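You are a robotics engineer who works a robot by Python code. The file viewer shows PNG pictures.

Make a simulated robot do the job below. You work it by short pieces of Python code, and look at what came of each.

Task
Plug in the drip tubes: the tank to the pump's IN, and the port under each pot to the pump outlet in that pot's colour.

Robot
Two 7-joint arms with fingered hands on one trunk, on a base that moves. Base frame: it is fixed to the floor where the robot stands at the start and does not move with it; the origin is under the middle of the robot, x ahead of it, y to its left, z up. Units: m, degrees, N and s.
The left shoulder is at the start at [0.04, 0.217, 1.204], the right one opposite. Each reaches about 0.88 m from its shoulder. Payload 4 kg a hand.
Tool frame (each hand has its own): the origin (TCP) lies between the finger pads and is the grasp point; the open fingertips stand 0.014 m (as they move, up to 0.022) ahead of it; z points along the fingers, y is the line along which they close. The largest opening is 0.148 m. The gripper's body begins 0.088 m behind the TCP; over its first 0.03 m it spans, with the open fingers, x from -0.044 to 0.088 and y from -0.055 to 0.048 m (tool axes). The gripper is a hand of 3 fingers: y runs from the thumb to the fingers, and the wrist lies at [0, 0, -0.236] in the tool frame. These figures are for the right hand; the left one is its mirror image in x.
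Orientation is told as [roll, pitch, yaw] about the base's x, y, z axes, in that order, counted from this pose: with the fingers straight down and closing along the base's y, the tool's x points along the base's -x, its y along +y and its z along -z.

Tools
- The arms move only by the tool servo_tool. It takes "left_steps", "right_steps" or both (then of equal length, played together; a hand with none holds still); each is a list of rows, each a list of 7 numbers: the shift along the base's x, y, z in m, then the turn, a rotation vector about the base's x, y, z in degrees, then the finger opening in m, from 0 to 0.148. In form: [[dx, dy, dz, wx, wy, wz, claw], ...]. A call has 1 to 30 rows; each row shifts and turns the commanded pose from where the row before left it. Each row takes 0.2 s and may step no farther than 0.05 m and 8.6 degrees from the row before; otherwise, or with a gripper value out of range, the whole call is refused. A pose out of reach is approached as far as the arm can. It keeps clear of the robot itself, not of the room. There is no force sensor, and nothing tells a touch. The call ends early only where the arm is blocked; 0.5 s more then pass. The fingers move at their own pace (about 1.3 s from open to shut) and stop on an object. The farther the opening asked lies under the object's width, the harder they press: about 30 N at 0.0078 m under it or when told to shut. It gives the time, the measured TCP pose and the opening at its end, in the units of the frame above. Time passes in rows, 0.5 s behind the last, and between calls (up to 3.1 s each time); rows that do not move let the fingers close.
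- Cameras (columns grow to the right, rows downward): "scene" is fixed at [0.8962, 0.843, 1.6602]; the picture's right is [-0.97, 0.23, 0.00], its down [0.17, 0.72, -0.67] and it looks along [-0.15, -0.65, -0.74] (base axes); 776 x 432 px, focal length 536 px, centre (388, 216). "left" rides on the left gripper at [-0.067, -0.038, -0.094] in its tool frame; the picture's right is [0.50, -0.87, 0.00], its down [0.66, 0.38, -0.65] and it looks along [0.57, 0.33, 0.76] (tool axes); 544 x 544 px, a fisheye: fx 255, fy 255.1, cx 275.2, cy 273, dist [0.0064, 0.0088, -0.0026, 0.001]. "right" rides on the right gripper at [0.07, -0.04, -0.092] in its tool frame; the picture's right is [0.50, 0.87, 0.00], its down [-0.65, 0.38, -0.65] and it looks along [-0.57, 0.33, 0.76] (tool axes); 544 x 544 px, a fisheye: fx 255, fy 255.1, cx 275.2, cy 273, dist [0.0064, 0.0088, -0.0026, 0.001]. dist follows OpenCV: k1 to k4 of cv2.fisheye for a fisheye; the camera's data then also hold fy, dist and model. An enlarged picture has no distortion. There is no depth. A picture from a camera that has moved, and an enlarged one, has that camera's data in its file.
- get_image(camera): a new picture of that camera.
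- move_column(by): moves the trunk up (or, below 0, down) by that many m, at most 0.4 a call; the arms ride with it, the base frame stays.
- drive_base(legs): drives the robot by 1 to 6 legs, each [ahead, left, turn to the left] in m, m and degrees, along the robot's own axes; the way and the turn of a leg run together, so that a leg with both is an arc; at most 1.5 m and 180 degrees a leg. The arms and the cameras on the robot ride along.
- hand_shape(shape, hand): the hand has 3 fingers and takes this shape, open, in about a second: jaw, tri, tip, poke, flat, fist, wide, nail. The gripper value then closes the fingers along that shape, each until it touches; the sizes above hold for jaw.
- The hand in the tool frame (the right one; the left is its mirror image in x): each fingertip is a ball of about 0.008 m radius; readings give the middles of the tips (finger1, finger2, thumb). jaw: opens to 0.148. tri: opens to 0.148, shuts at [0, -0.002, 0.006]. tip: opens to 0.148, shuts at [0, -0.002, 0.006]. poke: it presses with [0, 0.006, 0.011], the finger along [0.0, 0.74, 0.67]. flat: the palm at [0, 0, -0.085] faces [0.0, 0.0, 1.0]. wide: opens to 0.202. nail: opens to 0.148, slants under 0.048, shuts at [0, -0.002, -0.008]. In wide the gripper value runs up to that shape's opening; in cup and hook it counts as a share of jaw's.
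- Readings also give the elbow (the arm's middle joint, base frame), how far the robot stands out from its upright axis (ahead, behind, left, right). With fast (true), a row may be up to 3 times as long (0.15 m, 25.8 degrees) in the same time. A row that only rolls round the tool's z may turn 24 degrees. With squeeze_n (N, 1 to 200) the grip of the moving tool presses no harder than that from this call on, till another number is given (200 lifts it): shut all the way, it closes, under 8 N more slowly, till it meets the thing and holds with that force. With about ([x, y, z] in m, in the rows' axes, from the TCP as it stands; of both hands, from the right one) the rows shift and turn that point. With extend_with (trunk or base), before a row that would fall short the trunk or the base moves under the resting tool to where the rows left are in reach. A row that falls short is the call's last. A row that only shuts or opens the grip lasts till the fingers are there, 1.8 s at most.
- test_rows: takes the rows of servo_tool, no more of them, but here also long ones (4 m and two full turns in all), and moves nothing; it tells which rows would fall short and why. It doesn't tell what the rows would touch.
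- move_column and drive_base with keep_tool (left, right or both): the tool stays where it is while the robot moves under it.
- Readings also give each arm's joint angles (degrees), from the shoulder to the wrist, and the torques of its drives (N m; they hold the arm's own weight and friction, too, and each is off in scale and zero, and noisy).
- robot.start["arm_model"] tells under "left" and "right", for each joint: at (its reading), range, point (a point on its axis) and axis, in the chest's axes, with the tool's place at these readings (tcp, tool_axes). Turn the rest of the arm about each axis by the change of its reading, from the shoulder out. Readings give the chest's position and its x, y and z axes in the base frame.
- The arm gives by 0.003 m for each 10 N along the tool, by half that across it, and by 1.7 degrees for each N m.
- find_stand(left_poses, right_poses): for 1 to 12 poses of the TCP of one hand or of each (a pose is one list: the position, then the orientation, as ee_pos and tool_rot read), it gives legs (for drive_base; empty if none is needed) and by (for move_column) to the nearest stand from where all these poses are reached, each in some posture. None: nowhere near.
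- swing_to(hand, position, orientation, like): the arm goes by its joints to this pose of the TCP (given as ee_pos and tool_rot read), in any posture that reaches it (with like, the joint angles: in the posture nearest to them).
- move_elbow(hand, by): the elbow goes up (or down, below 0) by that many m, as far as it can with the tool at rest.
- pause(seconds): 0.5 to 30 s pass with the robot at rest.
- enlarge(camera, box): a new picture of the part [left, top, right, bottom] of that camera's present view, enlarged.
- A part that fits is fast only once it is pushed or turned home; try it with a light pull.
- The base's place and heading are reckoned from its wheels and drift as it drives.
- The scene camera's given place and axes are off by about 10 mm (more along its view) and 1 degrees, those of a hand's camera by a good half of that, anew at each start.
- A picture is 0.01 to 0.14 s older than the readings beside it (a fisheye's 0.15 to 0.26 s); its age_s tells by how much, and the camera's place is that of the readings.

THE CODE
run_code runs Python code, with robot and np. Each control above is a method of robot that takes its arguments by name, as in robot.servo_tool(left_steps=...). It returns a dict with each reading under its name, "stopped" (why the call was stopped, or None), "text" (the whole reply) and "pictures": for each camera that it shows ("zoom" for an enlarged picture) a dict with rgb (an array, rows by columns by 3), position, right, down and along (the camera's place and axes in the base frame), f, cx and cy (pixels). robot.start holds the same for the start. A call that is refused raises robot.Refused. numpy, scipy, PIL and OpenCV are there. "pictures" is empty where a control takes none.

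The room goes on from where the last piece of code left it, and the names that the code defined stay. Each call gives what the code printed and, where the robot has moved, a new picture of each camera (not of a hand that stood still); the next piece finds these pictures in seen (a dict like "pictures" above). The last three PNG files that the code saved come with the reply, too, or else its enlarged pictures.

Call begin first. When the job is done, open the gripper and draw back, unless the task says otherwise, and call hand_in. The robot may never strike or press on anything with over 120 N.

Request:
begin()

```text
The code runs in /workdir/runs/start0.
t: 0.0
left_ee_pos: [0.3755, 0.2538, 1.1157]
left_tool_rot: [0.0, 0.1, -0.1]
left_finger_gap: 0.1479
left_shape: jaw
left_fingertips: [[-0.0715, 0.0406, 0.006], [0.0717, 0.0413, 0.0064], [-0.0003, -0.0821, 0.0056]]
left_joint angles: [112.4, 55.3, -87.5, 123.9, -111.1, 124.2, -62.6]
left_joint torques: [11.06, -3.85, 5.13, -1.82, -0.3, 0.02, -0.21]
left_elbow: [0.2533, 0.5024, 1.293]
right_ee_pos: [0.3793, -0.0431, 1.0822]
right_tool_rot: [0.0, 0.1, 0.0]
right_finger_gap: 0.1479
right_shape: jaw
right_fingertips: [[0.0707, 0.0406, 0.0057], [-0.0715, 0.0409, 0.0062], [0.0002, -0.0824, 0.0062]]
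right_joint angles: [96.6, 20.1, -74.7, 116.9, -122.6, 128.7, 143.0]
right_joint torques: [16.5, 0.42, 5.89, -1.39, 0.14, 0.01, -0.03]
right_elbow: [0.3923, -0.3141, 1.2515]
trunk travel left (down, up): [-0.375, 0.131]
robot x, y, heading: [-0.0012, 0.0001, -0.1]
stands out: [0.47, 0.276, 0.566, 0.377]
chest position: [0.0053, 0.0009, 1.2042]
chest axes: [[1.0, 0.0, -0.0042], [0.0, 1.0, -0.001], [0.0042, 0.001, 1.0]]
at 0 s; pictures: scene, right, left
```

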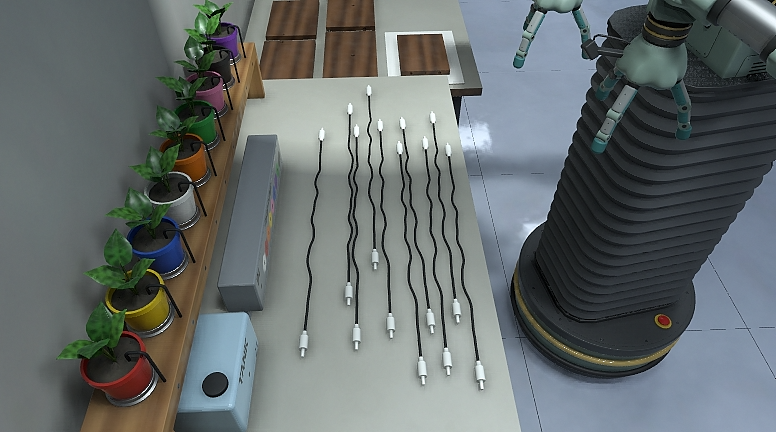

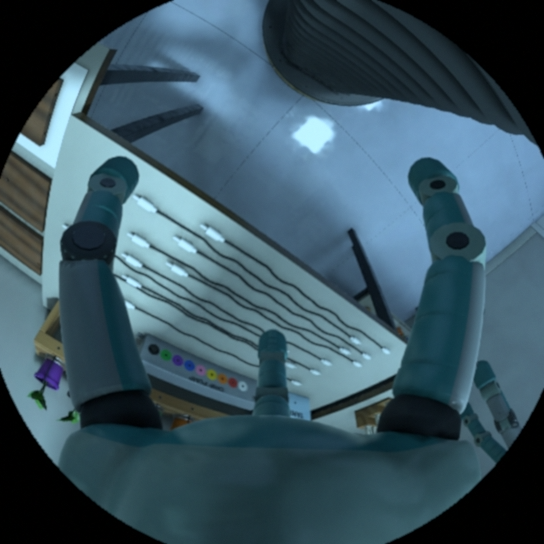

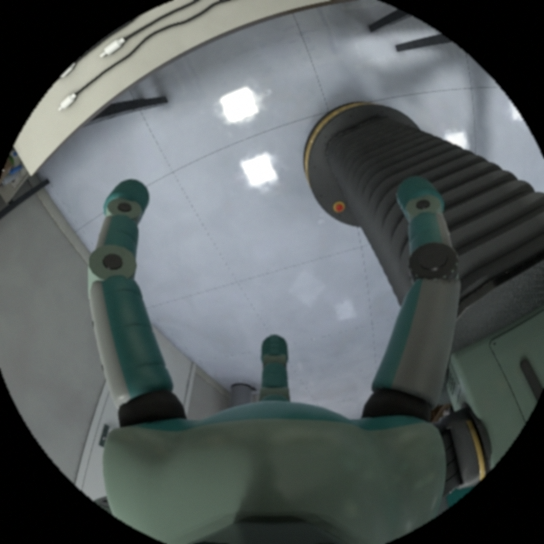

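```python
import numpy as np, cv2
from PIL import Image
print(robot.start.keys())
for k,v in robot.start['pictures'].items():
    print(k,{a:(b if a!='rgb' else b.shape) for a,b in v.items()})
print(robot.start['arm_model'])
r=robot.enlarge(camera='scene',box=[50,0,330,216])
r=robot.enlarge(camera='scene',box=[50,216,330,432])
r=robot.enlarge(camera='scene',box=[280,220,520,400])
```

```text
dict_keys(['stopped', 'text', 't', 'left_ee_pos', 'left_tool_rot', 'left_finger_gap', 'left_shape', 'left_fingertips', 'left_joint angles', 'left_joint torques', 'left_elbow', 'right_ee_pos', 'right_tool_rot', 'right_finger_gap', 'right_shape', 'right_fingertips', 'right_joint angles', 'right_joint torques', 'right_elbow', 'trunk travel left (down, up)', 'robot x, y, heading', 'stands out', 'chest position', 'chest axes', 'pictures', 'arm_model'])
scene {'position': array([0.8962, 0.843 , 1.6602]), 'right': array([-0.9731,  0.2305,  0.    ]), 'down': array([ 0.1715,  0.7239, -0.6683]), 'along': array([-0.154 , -0.6503, -0.7439]), 'f': 536.5, 'cx': 388.0, 'cy': 216.0, 'age_s': 0.037, 'rgb': (432, 776, 3)}
right {'position': array([ 0.3097, -0.0824,  1.1744]), 'right': array([-5.015e-01,  8.651e-01,  7.000e-04]), 'down': array([0.656 , 0.3798, 0.6522]), 'along': array([ 0.5639,  0.3277, -0.7581]), 'f': 255.0, 'cx': 275.2, 'cy': 273.0, 'fy': 255.1, 'dist': array([ 0.0064,  0.0088, -0.0026,  0.001 ]), 'model': 'fisheye', 'age_s': 0.202, 'rgb': (544, 544, 3)}
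left {'position': array([0.4415, 0.215 , 1.2084]), 'right': array([-0.4999, -0.8661,  0.0017]), 'down': array([-0.6543,  0.379 ,  0.6544]), 'along': array([-0.5674,  0.3261, -0.7562]), 'f': 255.0, 'cx': 275.2, 'cy': 273.0, 'fy': 255.1, 'dist': array([ 0.0064,  0.0088, -0.0026,  0.001 ]), 'model': 'fisheye', 'age_s': 0.24, 'rgb': (544, 544, 3)}
{'left': {'at': [112.4, 55.32, -87.52, 123.87, -111.07, 124.21, -62.6], 'range': [[-66.0, 170.0], [-23.0, 147.0], [-147.0, 147.0], [2.0, 144.0], [-164.0, 164.0], [-164.0, 164.0], [-172.0, 172.0]], 'point': [[0.0349, 0.1452, 0.0011], [0.0349, 0.2153, 0.0012], [0.0925, 0.3054, 0.0253], [0.249, 0.4985, 0.0922], [0.3033, 0.4267, 0.119], [0.3643, 0.251, 0.1516], [0.3647, 0.2511, 0.0966]], 'axis': [[0.0, -1.0, -0.001], [-0.3849, -0.001, 0.923], [-0.5252, -0.8221, -0.2199], [0.4173, -0.0236, -0.9084], [-0.3231, 0.9305, -0.1727], [0.3948, 0.7681, 0.5041], [-0.0075, -0.0013, 1.0]], 'slides': [False, False, False, False, False, False, False], 'tcp': [0.3661, 0.2513, -0.0841], 'tool_axes': [[-1.0, -0.0001, -0.0075], [-0.0001, 1.0, 0.0013], [0.0075, 0.0013, -1.0]]}, 'right': {'at': [96.56, 20.06, -74.69, 116.95, -122.62, 128.74, 143.02], 'range': [[-66.0, 170.0], [-23.0, 147.0], [-147.0, 147.0], [2.0, 144.0], [-164.0, 164.0], [-164.0, 164.0], [-172.0, 172.0]], 'point': [[0.0349, -0.1477, 0.0008], [0.0349, -0.2178, 0.0007], [0.1371, -0.2554, 0.0129], [0.3845, -0.3159, 0.0504], [0.3995, -0.2272, 0.0769], [0.3697, -0.0453, 0.1184], [0.3701, -0.0452, 0.0634]], 'axis': [[0.0, -1.0, -0.001], [0.1185, 0.001, -0.993], [0.9327, -0.3431, 0.111], [-0.2042, -0.249, 0.9467], [-0.1578, 0.9628, 0.2192], [-0.6882, 0.5215, -0.5044], [0.0071, 0.0013, -1.0]], 'slides': [False, False, False, False, False, False, False], 'tcp': [0.3714, -0.045, -0.1173], 'tool_axes':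 [[-1.0, 0.0, -0.0071], [0.0, 1.0, 0.0013], [0.0071, 0.0013, -1.0]]}}
at 0 s; pictures: 002_zoom.png, 003_zoom.png, 004_zoom.png
```

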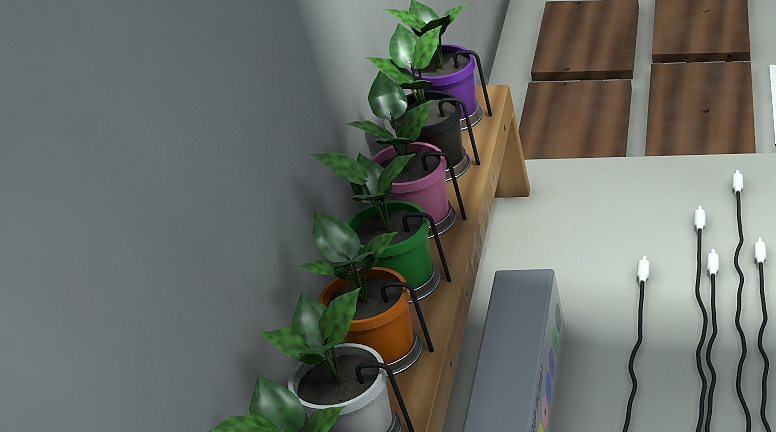

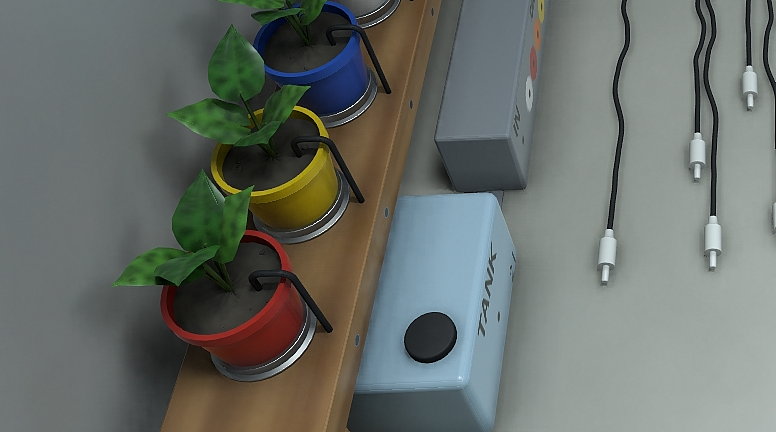

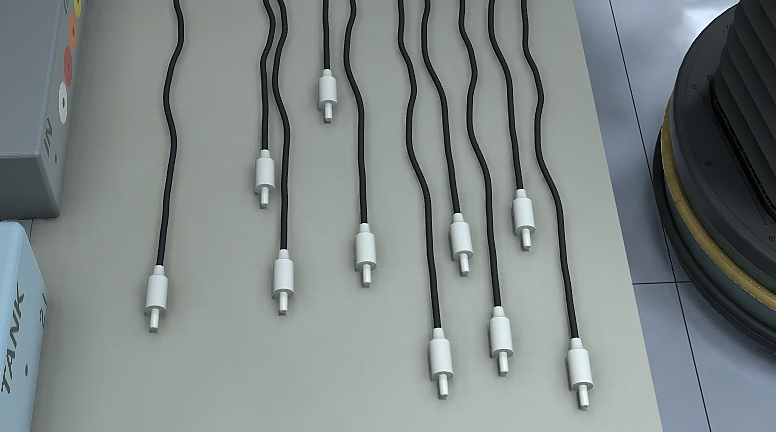

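```python
r=robot.enlarge(camera='scene',box=[300,70,470,170])
r=robot.enlarge(camera='scene',box=[190,130,320,330])
r=robot.enlarge(camera='right',box=[120,300,320,440])
```

```text
at 0 s; pictures: 005_zoom.png, 006_zoom.png, 007_zoom.png
```

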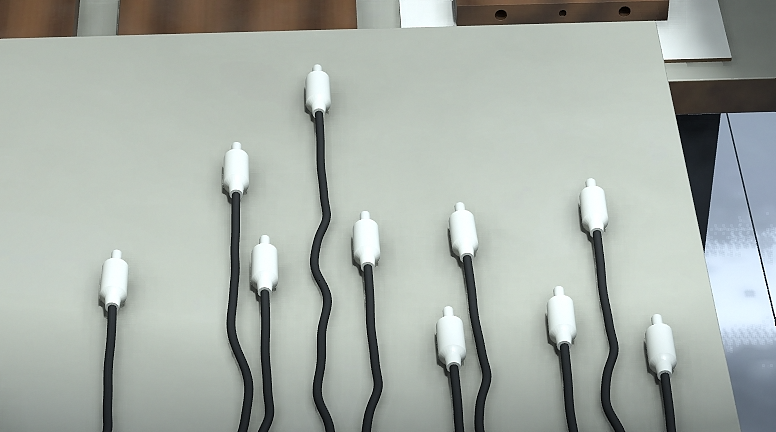

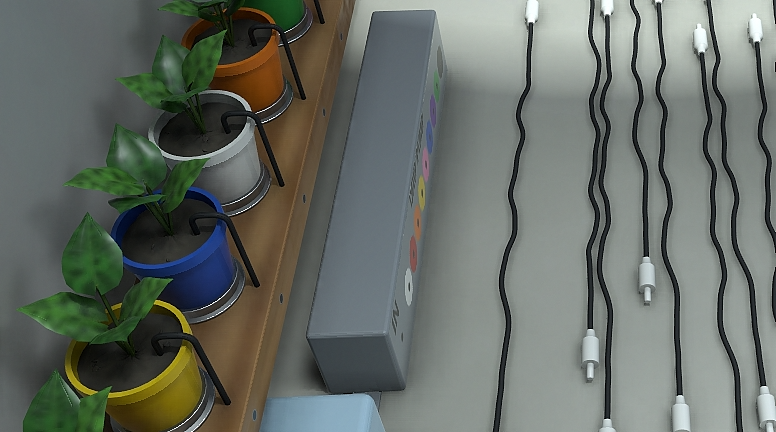

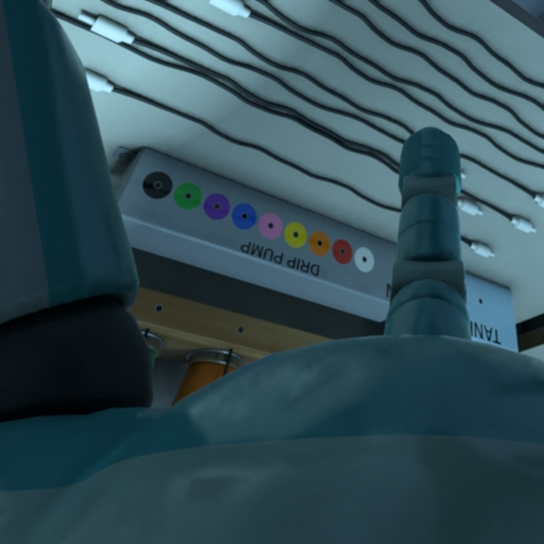

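```python
import time
from scipy.spatial.transform import Rotation as Rot
np.set_printoptions(precision=4,suppress=True,linewidth=160)
def cam_R(c): return np.array([c['right'],c['down'],c['along']]).T
def ray(c,u,v):
    if c.get('model')=='fisheye':
        x=(u-c['cx'])/c['f']; y=(v-c['cy'])/c.get('fy',c['f'])
        td=np.hypot(x,y); th=td; k=c['dist']
        for i in range(20):
            th=td/(1+k[0]*th**2+k[1]*th**4+k[2]*th**6+k[3]*th**8)
        s=np.sin(th)/max(td,1e-9)
        d=np.array([x*s,y*s,np.cos(th)])
    else:
        d=np.array([(u-c['cx'])/c['f'],(v-c['cy'])/c.get('fy',c['f']),1.0]); d/=np.linalg.norm(d)
    return np.array(c['position']),cam_R(c)@d
def proj(c,P):
    P=np.atleast_2d(P)
    d=(P-np.array(c['position']))@cam_R(c)
    if c.get('model')=='fisheye':
        r=np.hypot(d[:,0],d[:,1]); th=np.arctan2(r,d[:,2]); k=c['dist']
        td=th*(1+k[0]*th**2+k[1]*th**4+k[2]*th**6+k[3]*th**8)
        s=td/np.maximum(r,1e-12)
        uv=np.c_[c['cx']+c['f']*d[:,0]*s,c['cy']+c.get('fy',c['f'])*d[:,1]*s]
    else:
        uv=np.c_[c['cx']+c['f']*d[:,0]/d[:,2],c['cy']+c.get('fy',c['f'])*d[:,1]/d[:,2]]
    return uv[0] if len(uv)==1 else uv
def tri(rays):
    A=np.zeros((3,3));b=np.zeros(3)
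    for o,d in rays:
        M=np.eye(3)-np.outer(d,d);A+=M;b+=M@o
    p=np.linalg.solve(A,b)
    return p,[round(float(np.linalg.norm(np.cross(p-o,d))),4) for o,d in rays]
def onplane(c,u,v,val,ax=2):
    o,d=ray(c,u,v); return o+d*(val-o[ax])/d[ax]
S0=robot.start['pictures']['scene']; R0=robot.start['pictures']['right']; L0=robot.start['pictures']['left']
print(tri([ray(S0,481,373),ray(R0,387,351)]))
print(tri([ray(S0,448,151),ray(R0,213,233)]))
print(tri([ray(S0,433,118),ray(R0,146,204)]))
print(tri([ray(S0,481,373),ray(L0,68,101)]))
print(tri([ray(S0,447,76),ray(R0,73,114)]))
print({k:(v if k!='rgb' else v.shape) for k,v in r['pictures']['zoom'].items()})
```

```text
(array([0.6579, 0.487 , 0.826 ]), [0.0042, 0.0042])
(array([ 0.5413, -0.0594,  0.8252]), [0.0049, 0.0049])
(array([ 0.5407, -0.1804,  0.8299]), [0.0033, 0.0033])
(array([0.6522, 0.4889, 0.8233]), [0.0015, 0.0015])
(array([ 0.4473, -0.355 ,  0.824 ]), [0.0019, 0.0019])
{'position': array([ 0.3097, -0.0824,  1.1744]), 'right': array([-0.5015,  0.8651,  0.0007]), 'down': array([0.656 , 0.3798, 0.6522]), 'along': array([ 0.5639,  0.3277, -0.7581]), 'f': 523.0, 'cx': 435.3, 'cy': 9.5, 'age_s': 0.202, 'rgb': (544, 544, 3)}
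at 0 s; pictures: none, as the robot has not moved
```

```python
Zt=0.826
near=[(303,341),(349,291),(356,334),(375,256),(391,322),(422,367),(431,317),(447,358),(457,307),(480,372)]
far=[(321,134),(350,109),(356,131),(369,91),(380,125),(399,148),(403,124),(425,143),(433,118),(448,150)]
for a,b in zip(near,far):
    A=onplane(S0,*a,Zt);B=onplane(S0,*b,Zt);print(A,B,np.linalg.norm(A-B).round(3))
for p in [(458,76),(521,431),(262,80),(264,310),(279,160)]: print(p,onplane(S0,*p,0.82))
Zr=r['pictures']['zoom']
def sz(u,v): # zoom 006 -> scene px
    s=200/432; return (255+(u-388)*s,230+(v-216)*s)
print('white',tri([ray(S0,*sz(409,286)),ray(Zr,364,259)]))
print('red',tri([ray(S0,*sz(414,252)),ray(Zr,342,251)]))
print('black',tri([ray(S0,*sz(440,60)),ray(Zr,157,184)]))
for sh in ['tri','tip','nail','jaw']:
    q=robot.hand_shape(shape=sh,hand='right'); print(sh,q['right_fingertips'],q['right_finger_gap'])
    for g in [0.06,0.03,0.014,0.0]:
        q=robot.servo_tool(right_steps=[[0,0,0,0,0,0,g]]*2)
        print('   ',g,q['right_fingertips'],q['right_finger_gap'],q['t'])
```

```text
[0.9334 0.3625 0.826 ] [ 0.8199 -0.1835  0.826 ] 0.558
[0.8371 0.2793 0.826 ] [ 0.7332 -0.265   0.826 ] 0.554
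[0.8417 0.3703 0.826 ] [ 0.7352 -0.1752  0.826 ] 0.556
[0.7726 0.2104 0.826 ] [ 0.67   -0.3301  0.826 ] 0.55
[0.7766 0.3611 0.826 ] [ 0.6732 -0.1843  0.826 ] 0.555
[0.7464 0.4564 0.826 ] [ 0.6486 -0.0901  0.826 ] 0.555
[0.7046 0.3677 0.826 ] [ 0.617  -0.1751  0.826 ] 0.55
[0.7009 0.4504 0.826 ] [ 0.5839 -0.0933  0.826 ] 0.556
[0.6529 0.3585 0.826 ] [ 0.5381 -0.1809  0.826 ] 0.551
[0.6552 0.4871 0.826 ] [ 0.5382 -0.0566  0.826 ] 0.556
(458, 76) [ 0.4157 -0.3507  0.82  ]
(521, 431) [0.625  0.5913 0.82  ]
(262, 80) [ 0.9416 -0.4556  0.82  ]
(264, 310) [0.9947 0.2802 0.82  ]
(279, 160) [ 0.9284 -0.12    0.82  ]
white (array([0.9821, 0.1973, 0.8548]), [0.0019, 0.0019])
red (array([0.9744, 0.1612, 0.8554]), [0.0015, 0.0015])
black (array([ 0.9261, -0.0857,  0.8566]), [0.0002, 0.0002])
tri [[0.0707, 0.0406, 0.0057], [-0.0715, 0.0409, 0.0062], [0.0002, -0.0824, 0.0062]] 0.1479
    0.06 [[0.0332, 0.0192, 0.0052], [-0.0329, 0.0187, 0.0055], [0.0002, -0.0377, 0.0064]] 0.0611 4.0
    0.03 [[0.0184, 0.0111, 0.0049], [-0.0183, 0.0106, 0.0053], [-0.0004, -0.0219, 0.0061]] 0.0295 5.2
    0.014 [[0.0111, 0.0061, 0.0043], [-0.0103, 0.0064, 0.0048], [-0.0001, -0.0143, 0.0054]] 0.0127 6.8
    0.0 [[0.0047, 0.0029, 0.0054], [-0.0049, 0.003, 0.0053], [0.0002, -0.0051, 0.0053]] 0.0 8.1
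tip [[0.0623, 0.0362, 0.0099], [-0.0622, 0.0361, 0.0092], [-0.0002, -0.0753, 0.0077]] 0.1346
    0.06 [[0.0318, 0.0184, 0.0057], [-0.0312, 0.0186, 0.006], [0.0, -0.038, 0.0064]] 0.0586 11.2
    0.03 [[0.0199, 0.0124, 0.0058], [-0.0203, 0.0127, 0.0057], [-0.0002, -0.0229, 0.0061]] 0.0294 12.7
    0.014 [[0.0088, 0.0064, 0.0041], [-0.0085, 0.0053, 0.0034], [-0.0007, -0.0112, 0.0032]] 0.0153 13.9
    0.0 [[0.0051, 0.0037, 0.0061], [-0.0045, 0.0046, 0.005], [-0.0005, -0.0039, 0.0047]] 0.0 15.3
nail [[0.0666, 0.039, 0.0084], [-0.0664, 0.0392, 0.0086], [0.0002, -0.0774, 0.0078]] 0.1399
    0.06 [[0.0266, 0.0149, -0.0028], [-0.0257, 0.0151, -0.0036], [-0.0001, -0.0325, -0.0006]] 0.0583 18.6
    0.03 [[0.0198, 0.0112, -0.0088], [-0.0188, 0.0113, -0.0081], [-0.0006, -0.0236, -0.0078]] 0.0303 19.9
    0.014 [[0.0127, 0.0072, -0.0077], [-0.012, 0.0069, -0.008], [0.001, -0.0149, -0.0081]] 0.0132 21.4
    0.0 [[0.0049, 0.0043, -0.0076], [-0.0054, 0.004, -0.0091], [-0.0003, -0.0051, -0.008]] 0.0 22.8
jaw [[0.068, 0.0386, 0.0071], [-0.0682, 0.0401, 0.007], [0.0, -0.0781, 0.0077]] 0.1448
    0.06 [[0.0319, 0.019, 0.0046], [-0.0312, 0.0173, 0.0058], [0.0001, -0.0379, 0.0063]] 0.0587 26.1
    0.03 [[0.0187, 0.0109, 0.0053], [-0.0194, 0.0109, 0.0051], [-0.0006, -0.0223, 0.0062]] 0.0301 27.4
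    0.014 [[0.0121, 0.0068, 0.0047], [-0.012, 0.0065, 0.0049], [0.0004, -0.0143, 0.0057]] 0.0134 28.6
    0.0 [[0.0052, 0.0023, 0.0043], [-0.0049, 0.0036, 0.0063], [0.0005, -0.0052, 0.0062]] 0.0 30.1
at 30 s; pictures: scene, right
```

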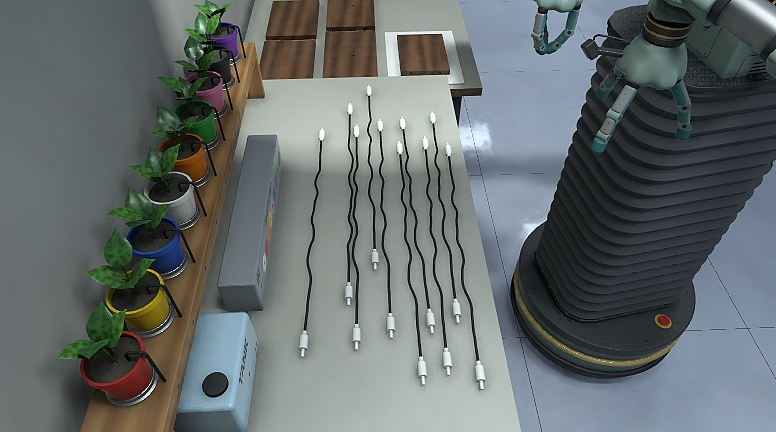

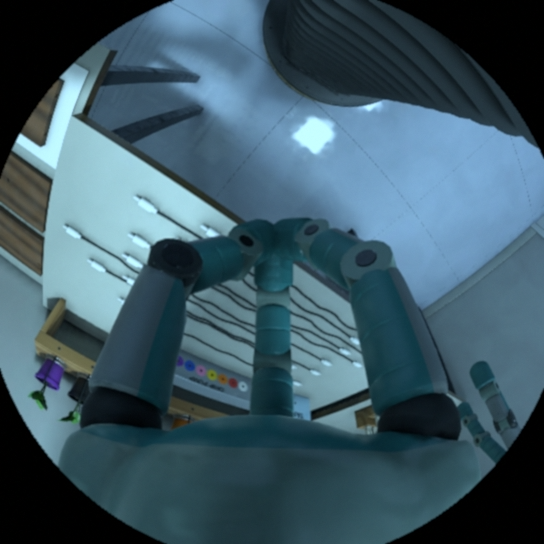

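```python
print('leg foot',onplane(R0,352,233,0.0),onplane(L0,166,100,0.0),onplane(R0,200,107,0),onplane(R0,197,76,0))
def save(img,name):
    Image.fromarray(img).save(name)
im=S0['rgb'].copy()
im=cv2.resize(im,None,fx=2,fy=2,interpolation=cv2.INTER_CUBIC)
for z,rad,col in [(0.0,0.276,(255,0,0)),(0.2,0.276,(255,255,0)),(0.82,0.2,(0,255,0)),(0.82,0.15,(0,255,255))]:
    a=np.linspace(0,2*np.pi,80);P=np.c_[rad*np.cos(a),rad*np.sin(a),z+0*a]
    cv2.polylines(im,[(proj(S0,P)*2).astype(np.int32)],False,col,1)
save(im[:,776:],'a.png')
r=robot.enlarge(camera='scene',box=[440,345,520,395])
save(r['pictures']['zoom']['rgb'],'b.png')
Zp=r['pictures']['zoom']; print(Zp['f'],Zp['cx'],Zp['cy'])
```

```text
leg foot [0.7174 0.6468 0.    ] [0.6891 0.6455 0.    ] [ 0.5204 -0.339   0.    ] [ 0.3967 -0.414   0.    ]
4635.2 -406.9 -1114.6
at 30 s; pictures: a.png, b.png
```

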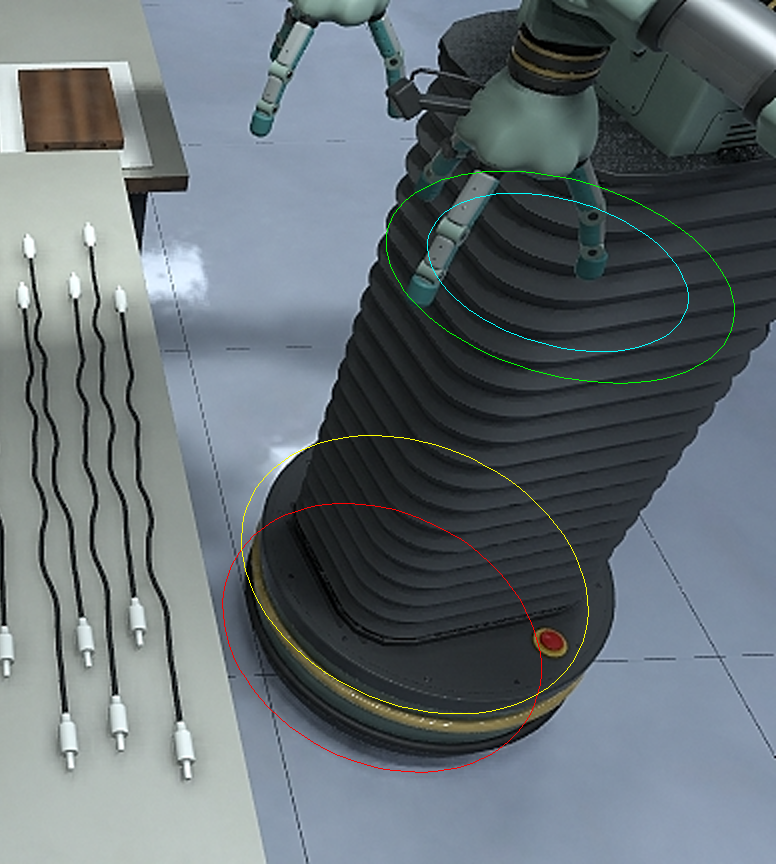

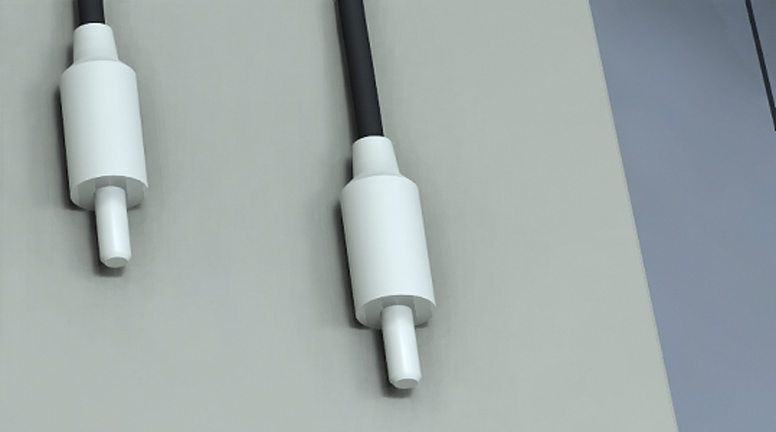

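```python
q=robot.drive_base(legs=[[0,0,-11.7],[0.0,0.25,0],[0.20,0,0]])
print(q['text'])
```

```text
t: 34.7
left_ee_pos: [0.667, 0.3745, 1.1143]
left_tool_rot: [-0.1, 0.2, -11.4]
left_finger_gap: 0.1479
left_shape: jaw
left_fingertips: [[-0.0715, 0.0406, 0.006], [0.0717, 0.0413, 0.0064], [-0.0003, -0.0821, 0.0056]]
left_joint angles: [112.4, 55.2, -87.6, 123.7, -111.0, 124.2, -62.7]
left_joint torques: [11.49, -3.11, 5.26, -1.54, -0.12, 0.17, -0.16]
left_elbow: [0.5965, 0.6433, 1.292]
right_ee_pos: [0.6111, 0.0841, 1.0817]
right_tool_rot: [-0.1, 0.2, -11.5]
right_finger_gap: 0.0
right_shape: jaw
right_fingertips: [[0.0052, 0.0023, 0.0043], [-0.0049, 0.0036, 0.0063], [-0.0004, -0.0046, 0.0055]]
right_joint angles: [96.7, 20.2, -74.6, 117.1, -122.4, 128.9, 143.0]
right_joint torques: [16.58, 0.53, 6.41, -1.25, 0.26, 0.05, -0.03]
right_elbow: [0.5652, -0.1876, 1.2524]
trunk travel left (down, up): [-0.375, 0.131]
robot x, y, heading: [0.2445, 0.2006, -11.4]
stands out: [0.472, 0.276, 0.566, 0.378]
chest position: [0.2537, 0.2031, 1.2038]
chest axes: [[0.9802, -0.1981, -0.0055], [0.1981, 0.9802, -0.001], [0.0056, -0.0001, 1.0]]
at 35 s; pictures: scene, right, left
```

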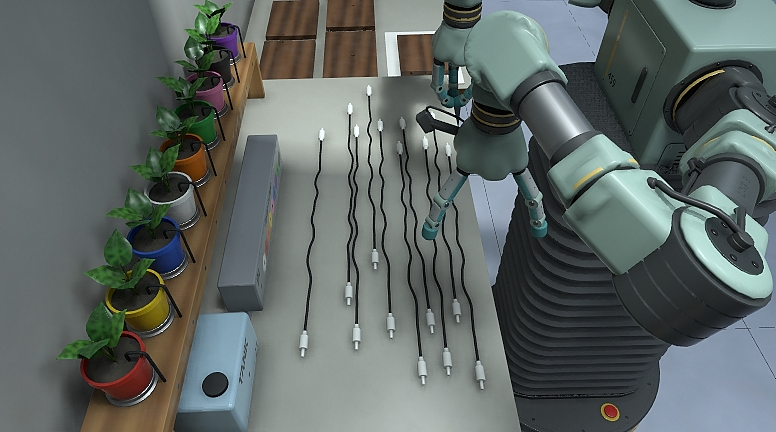

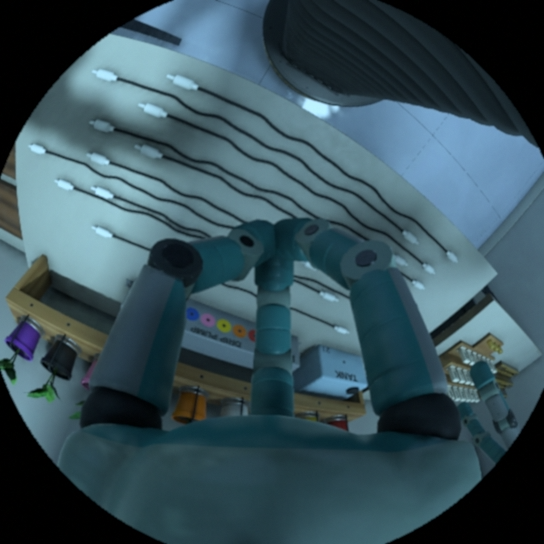

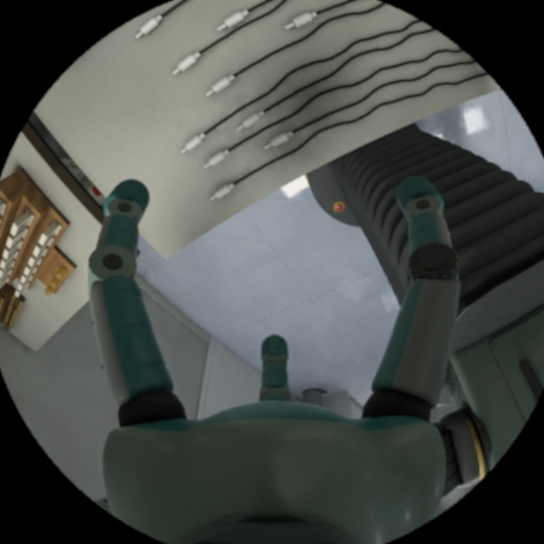

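```python
from scipy.optimize import least_squares
ST=dict(q)
def upd(q):
    for k,v in q.items():
        if k!='pictures': ST[k]=v
    return q
RD=np.diag([-1.,1,-1])
def R_of(rpy): return Rot.from_euler('xyz',rpy,degrees=True).as_matrix()@RD
def rpy_of(R): return Rot.from_matrix(R@RD).as_euler('xyz',degrees=True)
def rv(v): return Rot.from_rotvec(np.radians(v)).as_matrix()
def torv(R): return np.degrees(Rot.from_matrix(R).as_rotvec())
YAW=-11.5
RW=rv([0,0,YAW])     # work frame (n,t,z) -> base
def B(p): return np.asarray(p,float)@RW.T
def W(p): return np.asarray(p,float)@RW
def pose(h): return W(ST[h+'_ee_pos']),RW.T@R_of(ST[h+'_tool_rot'])
AM=robot.start['arm_model']
def chest():
    return W(ST['chest position']), RW.T@np.array(ST['chest axes']).T
def fk(h,qs,ch=None,pts=False):
    m=AM[h];R=np.eye(3);p=np.zeros(3);P=[]
    for i in range(7):
        a=np.array(m['axis'][i]);a=a/np.linalg.norm(a);c=np.array(m['point'][i])
        P.append(R@c+p)
        Ri=rv(a*(qs[i]-m['at'][i])); p=p+R@(c-Ri@c); R=R@Ri
    cp,cR=ch or chest()
    tp=cR@(R@np.array(m['tcp'])+p)+cp; tR=cR@R@np.array(m['tool_axes']).T
    if pts: return tp,tR,[cR@x+cp for x in P]
    return tp,tR
for h in ['left','right']:
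    print(fk(h,ST[h+'_joint angles'])[0],pose(h)[0],torv(fk(h,ST[h+'_joint angles'])[1]@pose(h)[1].T))
print(chest())
def ik(h,p,R,q0=None,ch=None,w=0.0002):
    q0=np.array(q0 if q0 is not None else ST[h+'_joint angles'],float); rg=np.array(AM[h]['range'])
    q0=np.clip(q0,rg[:,0]+4,rg[:,1]-4)
    def f(x):
        a,b=fk(h,x,ch); return np.r_[(a-p)*10,np.radians(torv(b@R.T))*2,(x-q0)*w]
    s=least_squares(f,q0,bounds=(rg[:,0]+3,rg[:,1]-3),max_nfev=60)
    e=f(s.x); return s.x,np.linalg.norm(e[:3])/10,np.degrees(np.linalg.norm(e[3:6])/2)
def Utool(h,top):
    if top=='thumb': return np.array([0,-1.,0])
    return np.array([0.866025 if h=='right' else -0.866025,0.5,0])
def gripR(h,az,a,top='thumb',roll=0):
    # az: azimuth of plug axis in work frame, a: tilt from vertical
    d=np.array([np.cos(np.radians(az)),np.sin(np.radians(az)),0]);Z=np.array([0,0,1.]);a=np.radians(a)
    z=np.sin(a)*d-np.cos(a)*Z; u=np.cos(a)*d+np.sin(a)*Z
    ut=Utool(h,top); zt=np.array([0,0,1.])
    R=np.c_[u,np.cross(z,u),z]@np.c_[ut,np.cross(zt,ut),zt].T
    return rv(d*roll)@R
for top in ['thumb','f1']:
    for name,p,az,a in [('pickL near',[0.55,0.6,0.828],90,55),('pickL far',[0.84,0.54,0.828],90,55),('pickR near',[0.55,0.05,0.828],-90,55),('pickR far',[0.72,-0.19,0.828],-90,55),('pumpR',[0.91,0.1,0.856],0,65),('pumpL',[0.91,0.42,0.856],0,65),('shelfR',[0.98,-0.18,0.94],0,65),('shelfM',[0.98,0.25,0.94],0,65)]:
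        best=[]
        for q7 in [-120,0,120]:
          for q5 in [-100,60]:
            x,e1,e2=ik('right',np.array(p),gripR('right',az,a,top),[70,30,-60,80,q5,70,q7])
            if e1<0.002 and e2<1: best.append(x.round())
        print(top,name,len(best),best[:1],best[-1:])
```

```text
[0.5738 0.5009 1.1174] [0.5789 0.5    1.1143] [ 0.1082 -0.1869 -0.076 ]
[0.5779 0.2037 1.0857] [0.5821 0.2042 1.0817] [ 0.0417 -0.2045  0.0751]
(array([0.2081, 0.2496, 1.2038]), array([[ 1.    , -0.0013,  0.0055],
       [ 0.0013,  1.    ,  0.001 ],
       [-0.0055, -0.001 ,  1.    ]]))
thumb pickL near 5 [array([  30.,  -16.,  -61.,   78., -155.,   65.,  -47.])] [array([ 30., -16., -60.,  78.,  61., -65., 169.])]
thumb pickL far 0 [] []
thumb pickR near 5 [array([  5., -19., -22., 105.,  29., 161.,   4.])] [array([  5., -20., -21., 105.,  32., 156.,   8.])]
thumb pickR far 5 [array([ 30.,  12., -12.,  80.,  87., 138.,  29.])] [array([ 29.,   3.,   1.,  80.,  83., 124.,  30.])]
thumb pumpR 4 [array([  35.,   16.,  -40.,   84.,    6.,  -60., -115.])] [array([ 61.,  28., -89.,  84., 157.,  66.,  74.])]
thumb pumpL 0 [] []
thumb shelfR 6 [array([  45.,   24.,   -2.,   60., -159.,   50.,  -29.])] [array([  92.,   41., -135.,   60.,  152.,   16.,  141.])]
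thumb shelfM 6 [array([  94.,   -6., -141.,   59., -161.,   52.,  108.])] [array([ 63.,   2., -68.,  59., 160.,  66.,  51.])]
f1 pickL near 5 [array([  50.,  -11.,  -87.,   78., -138.,   42., -136.])] [array([  71.,  -15., -116.,   78.,   44.,  -17.,  105.])]
f1 pickL far 0 [] []
f1 pickR near 5 [array([  77.,    8., -123.,  105., -161.,  151.,   14.])] [array([  91.,   -6., -144.,  105., -119.,  109.,   43.])]
f1 pickR far 5 [array([  83.,   32., -127.,   80., -161.,  118.,   -9.])] [array([  90.,   25., -144.,   80., -142.,  102.,    4.])]
f1 pumpR 4 [array([ 36.,  18., -44.,  84., 154.,  60., -83.])] [array([ 39.,  21., -51.,  84.,   7., -62., 136.])]
f1 pumpL 0 [] []
f1 shelfR 6 [array([  53.,   41.,  -45.,   60., -146.,   32., -111.])] [array([ 68.,  47., -81.,  60.,  41., -20., 114.])]
f1 shelfM 6 [array([  94.,   -6., -141.,   59., -161.,   52.,  -11.])] [array([ 62.,   2., -68.,  59.,  16., -66., 147.])]
at 35 s; pictures: none, as the robot has not moved
```

```python
GRIP={'left':0.148,'right':0.0}
def mkrows(p0,R0,p1,R1,g,n):
    dp=B(p1-p0)/n; dr=B(torv(R1@R0.T))/n
    return [list(map(float,np.r_[dp,dr,g]))]*n
def nrows(p0,R0,p1,R1,v,w):
    return max(1,int(np.ceil(np.linalg.norm(p1-p0)/v-1e-6)),int(np.ceil(np.linalg.norm(torv(R1@R0.T))/w-1e-6)))
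CMD={h:pose(h) for h in ['left','right']}
def sync(h=None):
    for k in ([h] if h else ['left','right']): CMD[k]=pose(k)
LAST={}
def go(tg,v=0.03,w=6,test=False,quiet=True,hold=0,**kw):
    # tg: {hand:(p or None,R or None,g or None)}
    T={}
    for h,(p,R,g) in tg.items():
        p0,R0=CMD[h]
        T[h]=(p0,R0,p0 if p is None else np.array(p,float),R0 if R is None else R,GRIP[h] if g is None else g)
    n=max(nrows(*T[h][:4],v,w) for h in T)
    rows={h:mkrows(*T[h],n)+[[0,0,0,0,0,0,float(T[h][4])]]*hold for h in T}
    if test:
        return robot.test_rows(**{h+'_steps':rows[h][:30] for h in T})['text']
    for i in range(0,n+hold,30):
        q=upd(robot.servo_tool(**{h+'_steps':rows[h][i:i+30] for h in T},**kw))
        if q['stopped']: break
    LAST['q']=q
    ok=not q['stopped']
    for h in T:
        GRIP[h]=T[h][4]; CMD[h]=(T[h][2],T[h][3])
        p,R=pose(h); e=p-T[h][2]; er=torv(R@T[h][3].T)
        if q['stopped'] or np.linalg.norm(e)>0.004 or np.linalg.norm(er)>2 or not quiet:
            print(h,'at',p,'err mm',(e*1000).round(1),'deg',er.round(1),'gap',ST[h+'_finger_gap'],'stopped:',q['stopped'])
    if q['stopped']:
        print(q['text'][:600]); sync()
    return ok
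def info(h):
    p,R=pose(h); print(h,p,'q',ST[h+'_joint angles'],'elbow',W(ST[h+'_elbow']).round(3),'gap',ST[h+'_finger_gap'])
tg={'right':([0.70,0.08,1.06],gripR('right',0,50),0.148),'left':([0.70,0.45,1.06],gripR('left',0,50),0.148)}
print(go(tg,test=True))
```

```text
every row is in reach
left fingertips at the last pose, as now bent (base frame): [[0.765, 0.375, 1.027], [0.737, 0.236, 1.027], [0.829, 0.29, 1.121]]
right fingertips at the last pose, as now bent (base frame): [[0.701, -0.067, 1.056], [0.703, -0.057, 1.054], [0.707, -0.063, 1.062]]
at 35 s; pictures: scene
```

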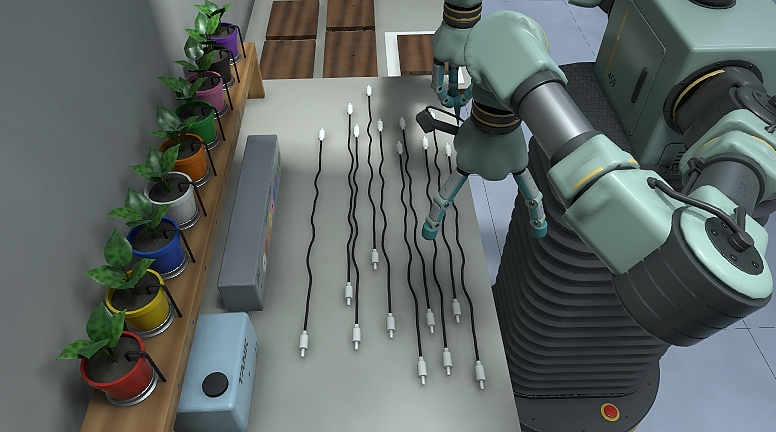

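```python
go(tg,quiet=False); info('left'); info('right')
```

```text
right at [0.6977 0.0799 1.0615] err mm [-2.3 -0.1  1.5] deg [-0.   0.2  0.2] gap 0.1471 stopped: None
left at [0.6943 0.4497 1.0624] err mm [-5.7 -0.3  2.4] deg [ 0.7  0.8 -1.2] gap 0.1479 stopped: None
left [0.6943 0.4497 1.0624] q [126.9, 41.6, -133.7, 143.5, -164.1, 83.1, 89.8] elbow [0.485 0.689 1.362] gap 0.1479
right [0.6977 0.0799 1.0615] q [130.5, 29.2, -139.1, 142.5, -164.1, 80.6, 104.6] elbow [ 0.506 -0.131  1.4  ] gap 0.1471
at 40 s; pictures: scene, right, left
```

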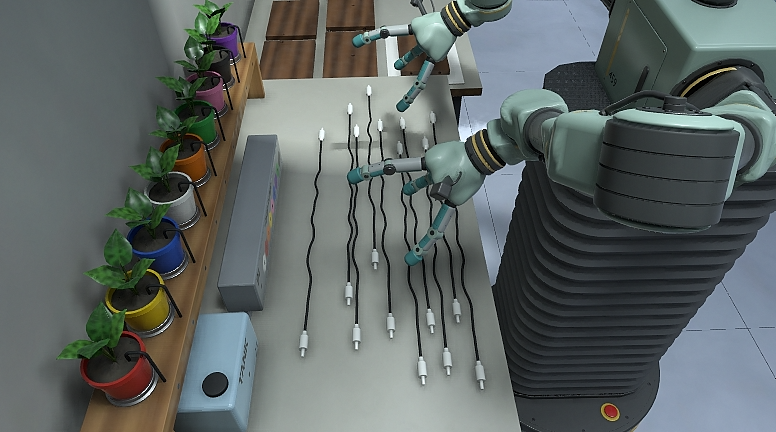

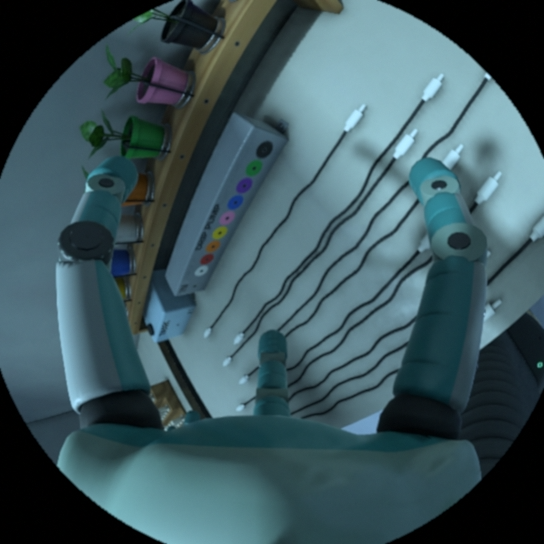

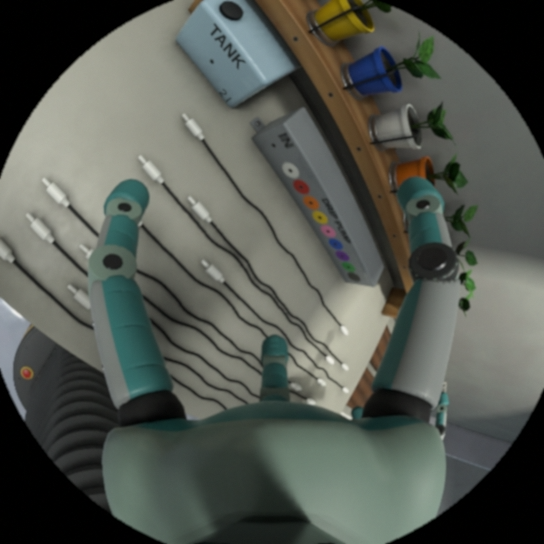

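```python
def zoom(cam,box):
    return robot.enlarge(camera=cam,box=[int(round(x)) for x in box])['pictures']['zoom']
Z1=zoom('left',[230,100,390,290]); Z2=zoom('left',[170,0,400,140]); Z3=zoom('right',[120,20,310,290])
for z in (Z1,Z2,Z3): print(z['f'],z['cx'],z['cy'],z['rgb'].shape,z['along'])
```

```text
576.6 166.1 502.5 (544, 544, 3) [ 0.2278 -0.6229 -0.7483]
126.8 271.8 271.8 (544, 544, 3) [ 0.2278 -0.6229 -0.7483]
231.3 496.0 496.0 (544, 544, 3) [ 0.4704  0.4831 -0.7384]
at 40 s; pictures: 036_zoom.png, 037_zoom.png, 038_zoom.png
```

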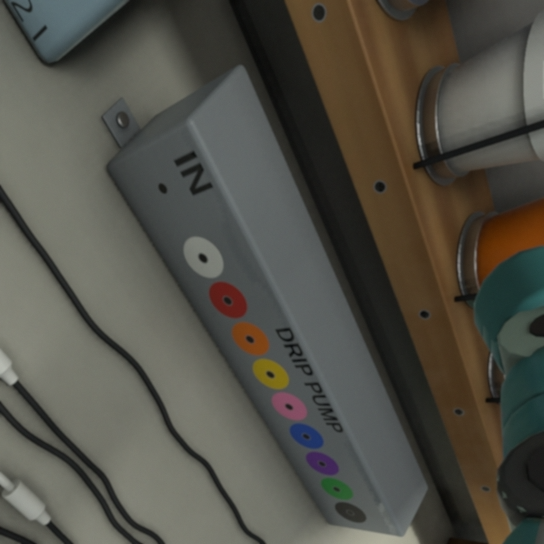

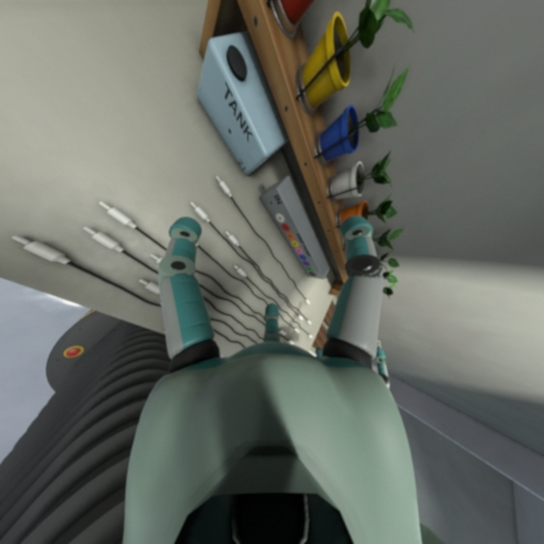

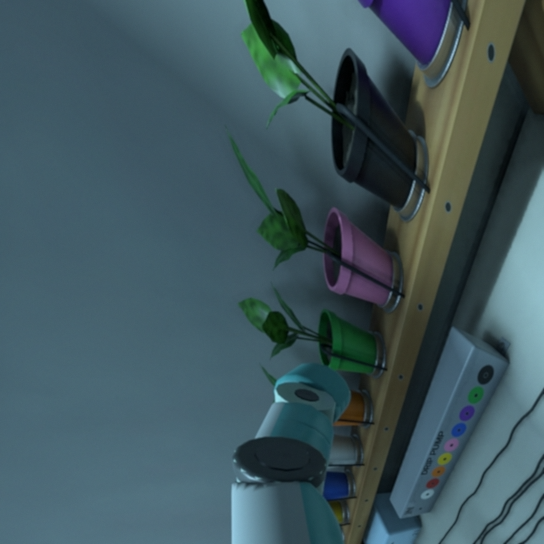

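```python
for n,a,b in [('pump black',(350,511),(486,374)),('pump white',(203,257),(430,494)),('sh pink',(486,489),(420,307)),('sh green',(458,412),(401,376)),('sh orange',(425,314),(386,428)),('sh white',(380,187),(376,469))]:
    p,e=tri([ray(Z1,*a),ray(Z3,*b)]);print(n,W(p),e)
def onn(c,u,v,n):
    o,d=ray(c,u,v);o=W(o);d=W(d);return o+d*(n-o[0])/d[0]
for n,a in [('IN',(163,188)),('white',(203,257)),('red',(228,300))]: print(n,onn(Z1,*a,0.922))
print('sh purple',onn(Z3,491,52,1.0),'black',onn(Z3,448,207,1.0))
def s3(u,v): s=280/776; return (190+(u-388)*s*1.389,324+(v-216)*0.5)
print('tank',tri([ray(seen['left'],212,62),ray(S0,*s3(499,316))]), W(tri([ray(seen['left'],212,62),ray(S0,*s3(499,316))])[0]))
for a in [(357,340),(386,212),(411,104)]: print(onn(S0,*s3(*a),1.0))
# posture study
def ik_sw(h,p,R,ez,q0,ch=None):
    rg=np.array(AM[h]['range'],float)
    def f(x):
        a,b,P=fk(h,x,ch,True); return np.r_[(a-p)*10,np.radians(torv(b@R.T))*2,(P[3][2]-ez)*0.5]
    s=least_squares(f,q0,max_nfev=60); e=f(s.x)
    x=(s.x+180)%360-180
    return x,np.linalg.norm(e[:6]),fk(h,s.x,ch,True)[2][3]
for name,p,az,a in [('pickR near',[0.55,0.05,0.828],-90,52),('pickR mid',[0.72,-0.19,0.828],-90,52),('pickR far',[0.84,-0.02,0.828],-90,52),('mid',[0.78,0.0,0.93],-45,55),('pumpR',[0.90,0.1,0.856],0,65),('pumpM',[0.90,0.28,0.856],0,65),('shelfR',[0.98,-0.18,0.94],0,65),('shelfM',[0.98,0.25,0.94],0,65)]:
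    for ez in [0.92,1.0,1.1]:
        x,e,el=ik_sw('right',np.array(p),gripR('right',az,a),ez,np.array([50,20,-60,90,120,90,40.]))
        print(name,ez,x.round(),round(e,3),el.round(2))
```

```text
pump black [0.9437 0.1008 0.8549] [0.0067, 0.0067]
pump white [0.9347 0.3875 0.8531] [0.0058, 0.0058]
sh pink [1.0121 0.0708 0.9508] [0.0065, 0.0065]
sh green [1.0116 0.169  0.949 ] [0.0076, 0.0076]
sh orange [1.0097 0.2691 0.9496] [0.0083, 0.0083]
sh white [1.0053 0.3693 0.9491] [0.008, 0.008]
IN [0.922  0.4407 0.8565]
white [0.922  0.3915 0.8583]
red [0.922  0.3571 0.8597]
sh purple [ 1.     -0.1206  0.9658] black [ 1.     -0.0268  0.9651]
tank (array([1.0314, 0.4083, 0.8408]), [0.0007, 0.0007]) [0.9293 0.6058 0.8408]
[1.     0.6689 0.939 ]
[1.     0.5687 0.9433]
[1.     0.4691 0.9465]
pickR near 0.92 [  1. -38.  -3. 107.  51. 114.  35.] 0.0 [0.28 0.26 0.92]
pickR near 1.0 [  5. -57.  20. 107.  52.  82.  52.] 0.0 [0.29 0.33 1.  ]
pickR near 1.1 [ 39. -72.  72. 107.  41.  53.  75.] 0.0 [0.34 0.37 1.1 ]
pickR mid 0.92 [ 32.  16. -18.  80.  90. 146.  27.] 0.0 [ 0.45 -0.06  0.92]
pickR mid 1.0 [  47.   34.  -59.   80.   82. -160.    8.] 0.0 [ 0.48 -0.15  1.  ]
pickR mid 1.1 [  71.   37. -103.   80.   94. -132.   10.] 0.0 [ 0.53 -0.17  1.1 ]
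pickR far 0.92 [  64.   -8.  -38.   15.   20. -114.  -31.] 0.068 [0.57 0.1  1.07]
pickR far 1.0 [  65.   -8.  -51.   12.   33. -113.  -29.] 0.066 [0.58 0.1  1.07]
pickR far 1.1 [  70.   -7. -106.   11.   86. -109.  -26.] 0.066 [0.58 0.11 1.08]
mid 0.92 [ 34.  11. -34. 106.  96. 144.   3.] 0.0 [ 0.47 -0.02  0.92]
mid 1.0 [ 51.  25. -61. 106. 107. 162.  16.] 0.0 [ 0.52 -0.1   1.  ]
mid 1.1 [ 72.  30. -91. 106. 143. 148.  54.] 0.0 [ 0.56 -0.13  1.1 ]
pumpR 0.92 [ 33.  16. -40.  86. 153.  61.  32.] 0.0 [ 0.46 -0.05  0.92]
pumpR 1.0 [ 51.  27. -74.  86. 155.  66.  62.] 0.0 [ 0.51 -0.11  1.  ]
pumpR 1.1 [  74.   26. -113.   86.  160.   69.   92.] 0.0 [ 0.57 -0.11  1.1 ]
pumpM 0.92 [ 31. -16. -25.  68. 128.  56.  25.] 0.0 [0.44 0.14 0.92]
pumpM 1.0 [ 55.   3. -80.  68. 148.  76.  63.] 0.0 [0.55 0.04 1.  ]
pumpM 1.1 [  76.   -1. -118.   68.  169.   76.   93.] 0.0 [0.59 0.06 1.1 ]
shelfR 0.92 [  46.   16.   15.   60. -168.   56.  -43.] 0.002 [ 0.51 -0.08  0.98]
shelfR 1.0 [  46.   29.  -12.   60. -155.   45.  -19.] 0.0 [ 0.49 -0.14  1.  ]
shelfR 1.1 [  66.   46.  -76.   60. -148.   21.   39.] 0.0 [ 0.5  -0.21  1.1 ]
shelfM 0.92 [ 46. -17. -15.  58. 137.  55.  15.] 0.002 [0.51 0.14 0.99]
shelfM 1.0 [ 52.  -7. -39.  58. 146.  62.  31.] 0.0 [0.54 0.09 1.  ]
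shelfM 1.1 [ 74.   3. -92.  58. 173.  65.  69.] 0.0 [0.59 0.04 1.1 ]
at 40 s; pictures: none, as the robot has not moved
```

```python
PL=[(W(onplane(S0,*a,Zt)),W(onplane(S0,*b,Zt))) for a,b in zip(near,far)]
cp,cR=chest()
def arm_geo(h):
    _,_,P=fk(h,AM[h]['at'],(np.zeros(3),np.eye(3)),True)
    return P
P=arm_geo('right'); print(np.linalg.norm(P[3]-P[1]),np.linalg.norm(P[5]-P[3]))
def scan(h,p,R,ch,qs0):
    out=[]
    rg=np.array(AM[h]['range'],float)
    for ez in np.arange(0.95,1.5,0.06):
        x,e,el=ik_sw(h,p,R,ez,np.array(qs0,float),ch)
        if e<0.003 and abs(el[2]-ez)<0.02:
            mg=np.min(np.minimum(x-rg[:,0],rg[:,1]-x)); out.append((round(mg),x.round(),el.round(2)))
    return max(out,key=lambda a:a[0]) if out else None
for a in [42,52]:
  for dn,dz in [(0,0),(0,0.12),(0.04,-0.08)]:
    print('a',a,'dn',dn,'dz',dz)
    for i in [0,1,3,5,9]:
        print('  ',i+1,scan('right',PL[i][1],gripR('right',-90,a),(cp+[dn,0,dz],cR),[71,37,-103,80,94,-132,10]))
```

```text
0.36648855370938943 0.27940544017609964
a 42 dn 0 dz 0
   1 (21, array([  66.,   -1.,  -59.,   23.,   53., -118.,  -27.]), array([0.58, 0.06, 1.07]))
   2 (36, array([  79.,   26., -111.,   68.,  100., -115.,   -1.]), array([ 0.57, -0.11,  1.13]))
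   4 (39, array([  77.,   41., -108.,   83.,   94., -117.,    0.]), array([ 0.53, -0.19,  1.13]))
   6 (31, array([  80.,   16., -115.,   93.,  122., -133.,   43.]), array([ 0.59, -0.04,  1.13]))
   10 (26, array([  81.,   14., -121.,  115.,  128., -133.,   67.]), array([ 0.59, -0.03,  1.13]))
a 42 dn 0 dz 0.12
   1 None
   2 (40, array([  56.,   17.,  -83.,   43.,   68., -107.,  -18.]), array([ 0.54, -0.05,  1.13]))
   4 (54, array([  52.,   33.,  -82.,   62.,   68., -110.,  -14.]), array([ 0.5 , -0.14,  1.13]))
   6 (31, array([  58.,   13., -102.,   75.,   99., -133.,   31.]), array([ 0.55, -0.03,  1.13]))
   10 (26, array([  59.,   15., -114.,   97.,  110., -138.,   59.]), array([ 0.54, -0.04,  1.13]))
a 42 dn 0.04 dz -0.08
   1 (27, array([  82.,   15., -100.,   62.,  113., -137.,    9.]), array([ 0.64, -0.04,  1.07]))
   2 (27, array([  94.,   32., -120.,   89.,  113., -121.,   11.]), array([ 0.61, -0.14,  1.13]))
   4 (27, array([  94.,   46., -120.,  101.,  106., -121.,   10.]), array([ 0.55, -0.21,  1.13]))
   6 (29, array([  93.,   17., -118.,  109.,  135., -133.,   52.]), array([ 0.64, -0.05,  1.13]))
   10 (14, array([  93.,   11., -122.,  130.,  137., -126.,   74.]), array([ 0.65, -0.01,  1.13]))
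a 52 dn 0 dz 0
   1 None
   2 (26, array([  67.,   23.,  -93.,   63.,   91., -138.,    6.]), array([ 0.56, -0.08,  1.07]))
   4 (30, array([  79.,   35., -117.,   80.,   96., -121.,    8.]), array([ 0.55, -0.16,  1.13]))
   6 (24, array([  81.,    8., -123.,   86.,  129., -138.,   47.]), array([0.6 , 0.  , 1.13]))
   10 (18, array([  81.,    6., -128.,  108., -146.,  136.,  149.]), array([0.6 , 0.02, 1.13]))
a 52 dn 0 dz 0.12
   1 None
   2 (26, array([  59.,    8., -102.,   28.,   74., -103.,  -17.]), array([0.55, 0.01, 1.13]))
   4 (50, array([  55.,   27.,  -94.,   56.,   70., -113.,   -7.]), array([ 0.52, -0.11,  1.13]))
   6 (27, array([  60.,    6., -111.,   65.,  105., -137.,   35.]), array([0.55, 0.02, 1.13]))
   10 (22, array([  60.,    7., -121.,   88.,  120., -142.,   64.]), array([0.55, 0.01, 1.13]))
a 52 dn 0.04 dz -0.08
   1 (25, array([  83.,    9., -110.,   57.,  115., -139.,   12.]), array([ 0.64, -0.  ,  1.07]))
   2 (19, array([  94.,   25., -128.,   86.,  116., -125.,   17.]), array([ 0.62, -0.1 ,  1.13]))
   4 (19, array([  95.,   39., -128.,   99.,  109., -127.,   20.]), array([ 0.58, -0.18,  1.13]))
   6 (22, array([  94.,    9., -125.,  104.,  141., -137.,   57.]), array([ 0.65, -0.  ,  1.13]))
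   10 (8, array([  94.,    3., -128.,  124., -127.,  128.,  164.]), array([0.65, 0.04, 1.13]))
at 40 s; pictures: none, as the robot has not moved
```

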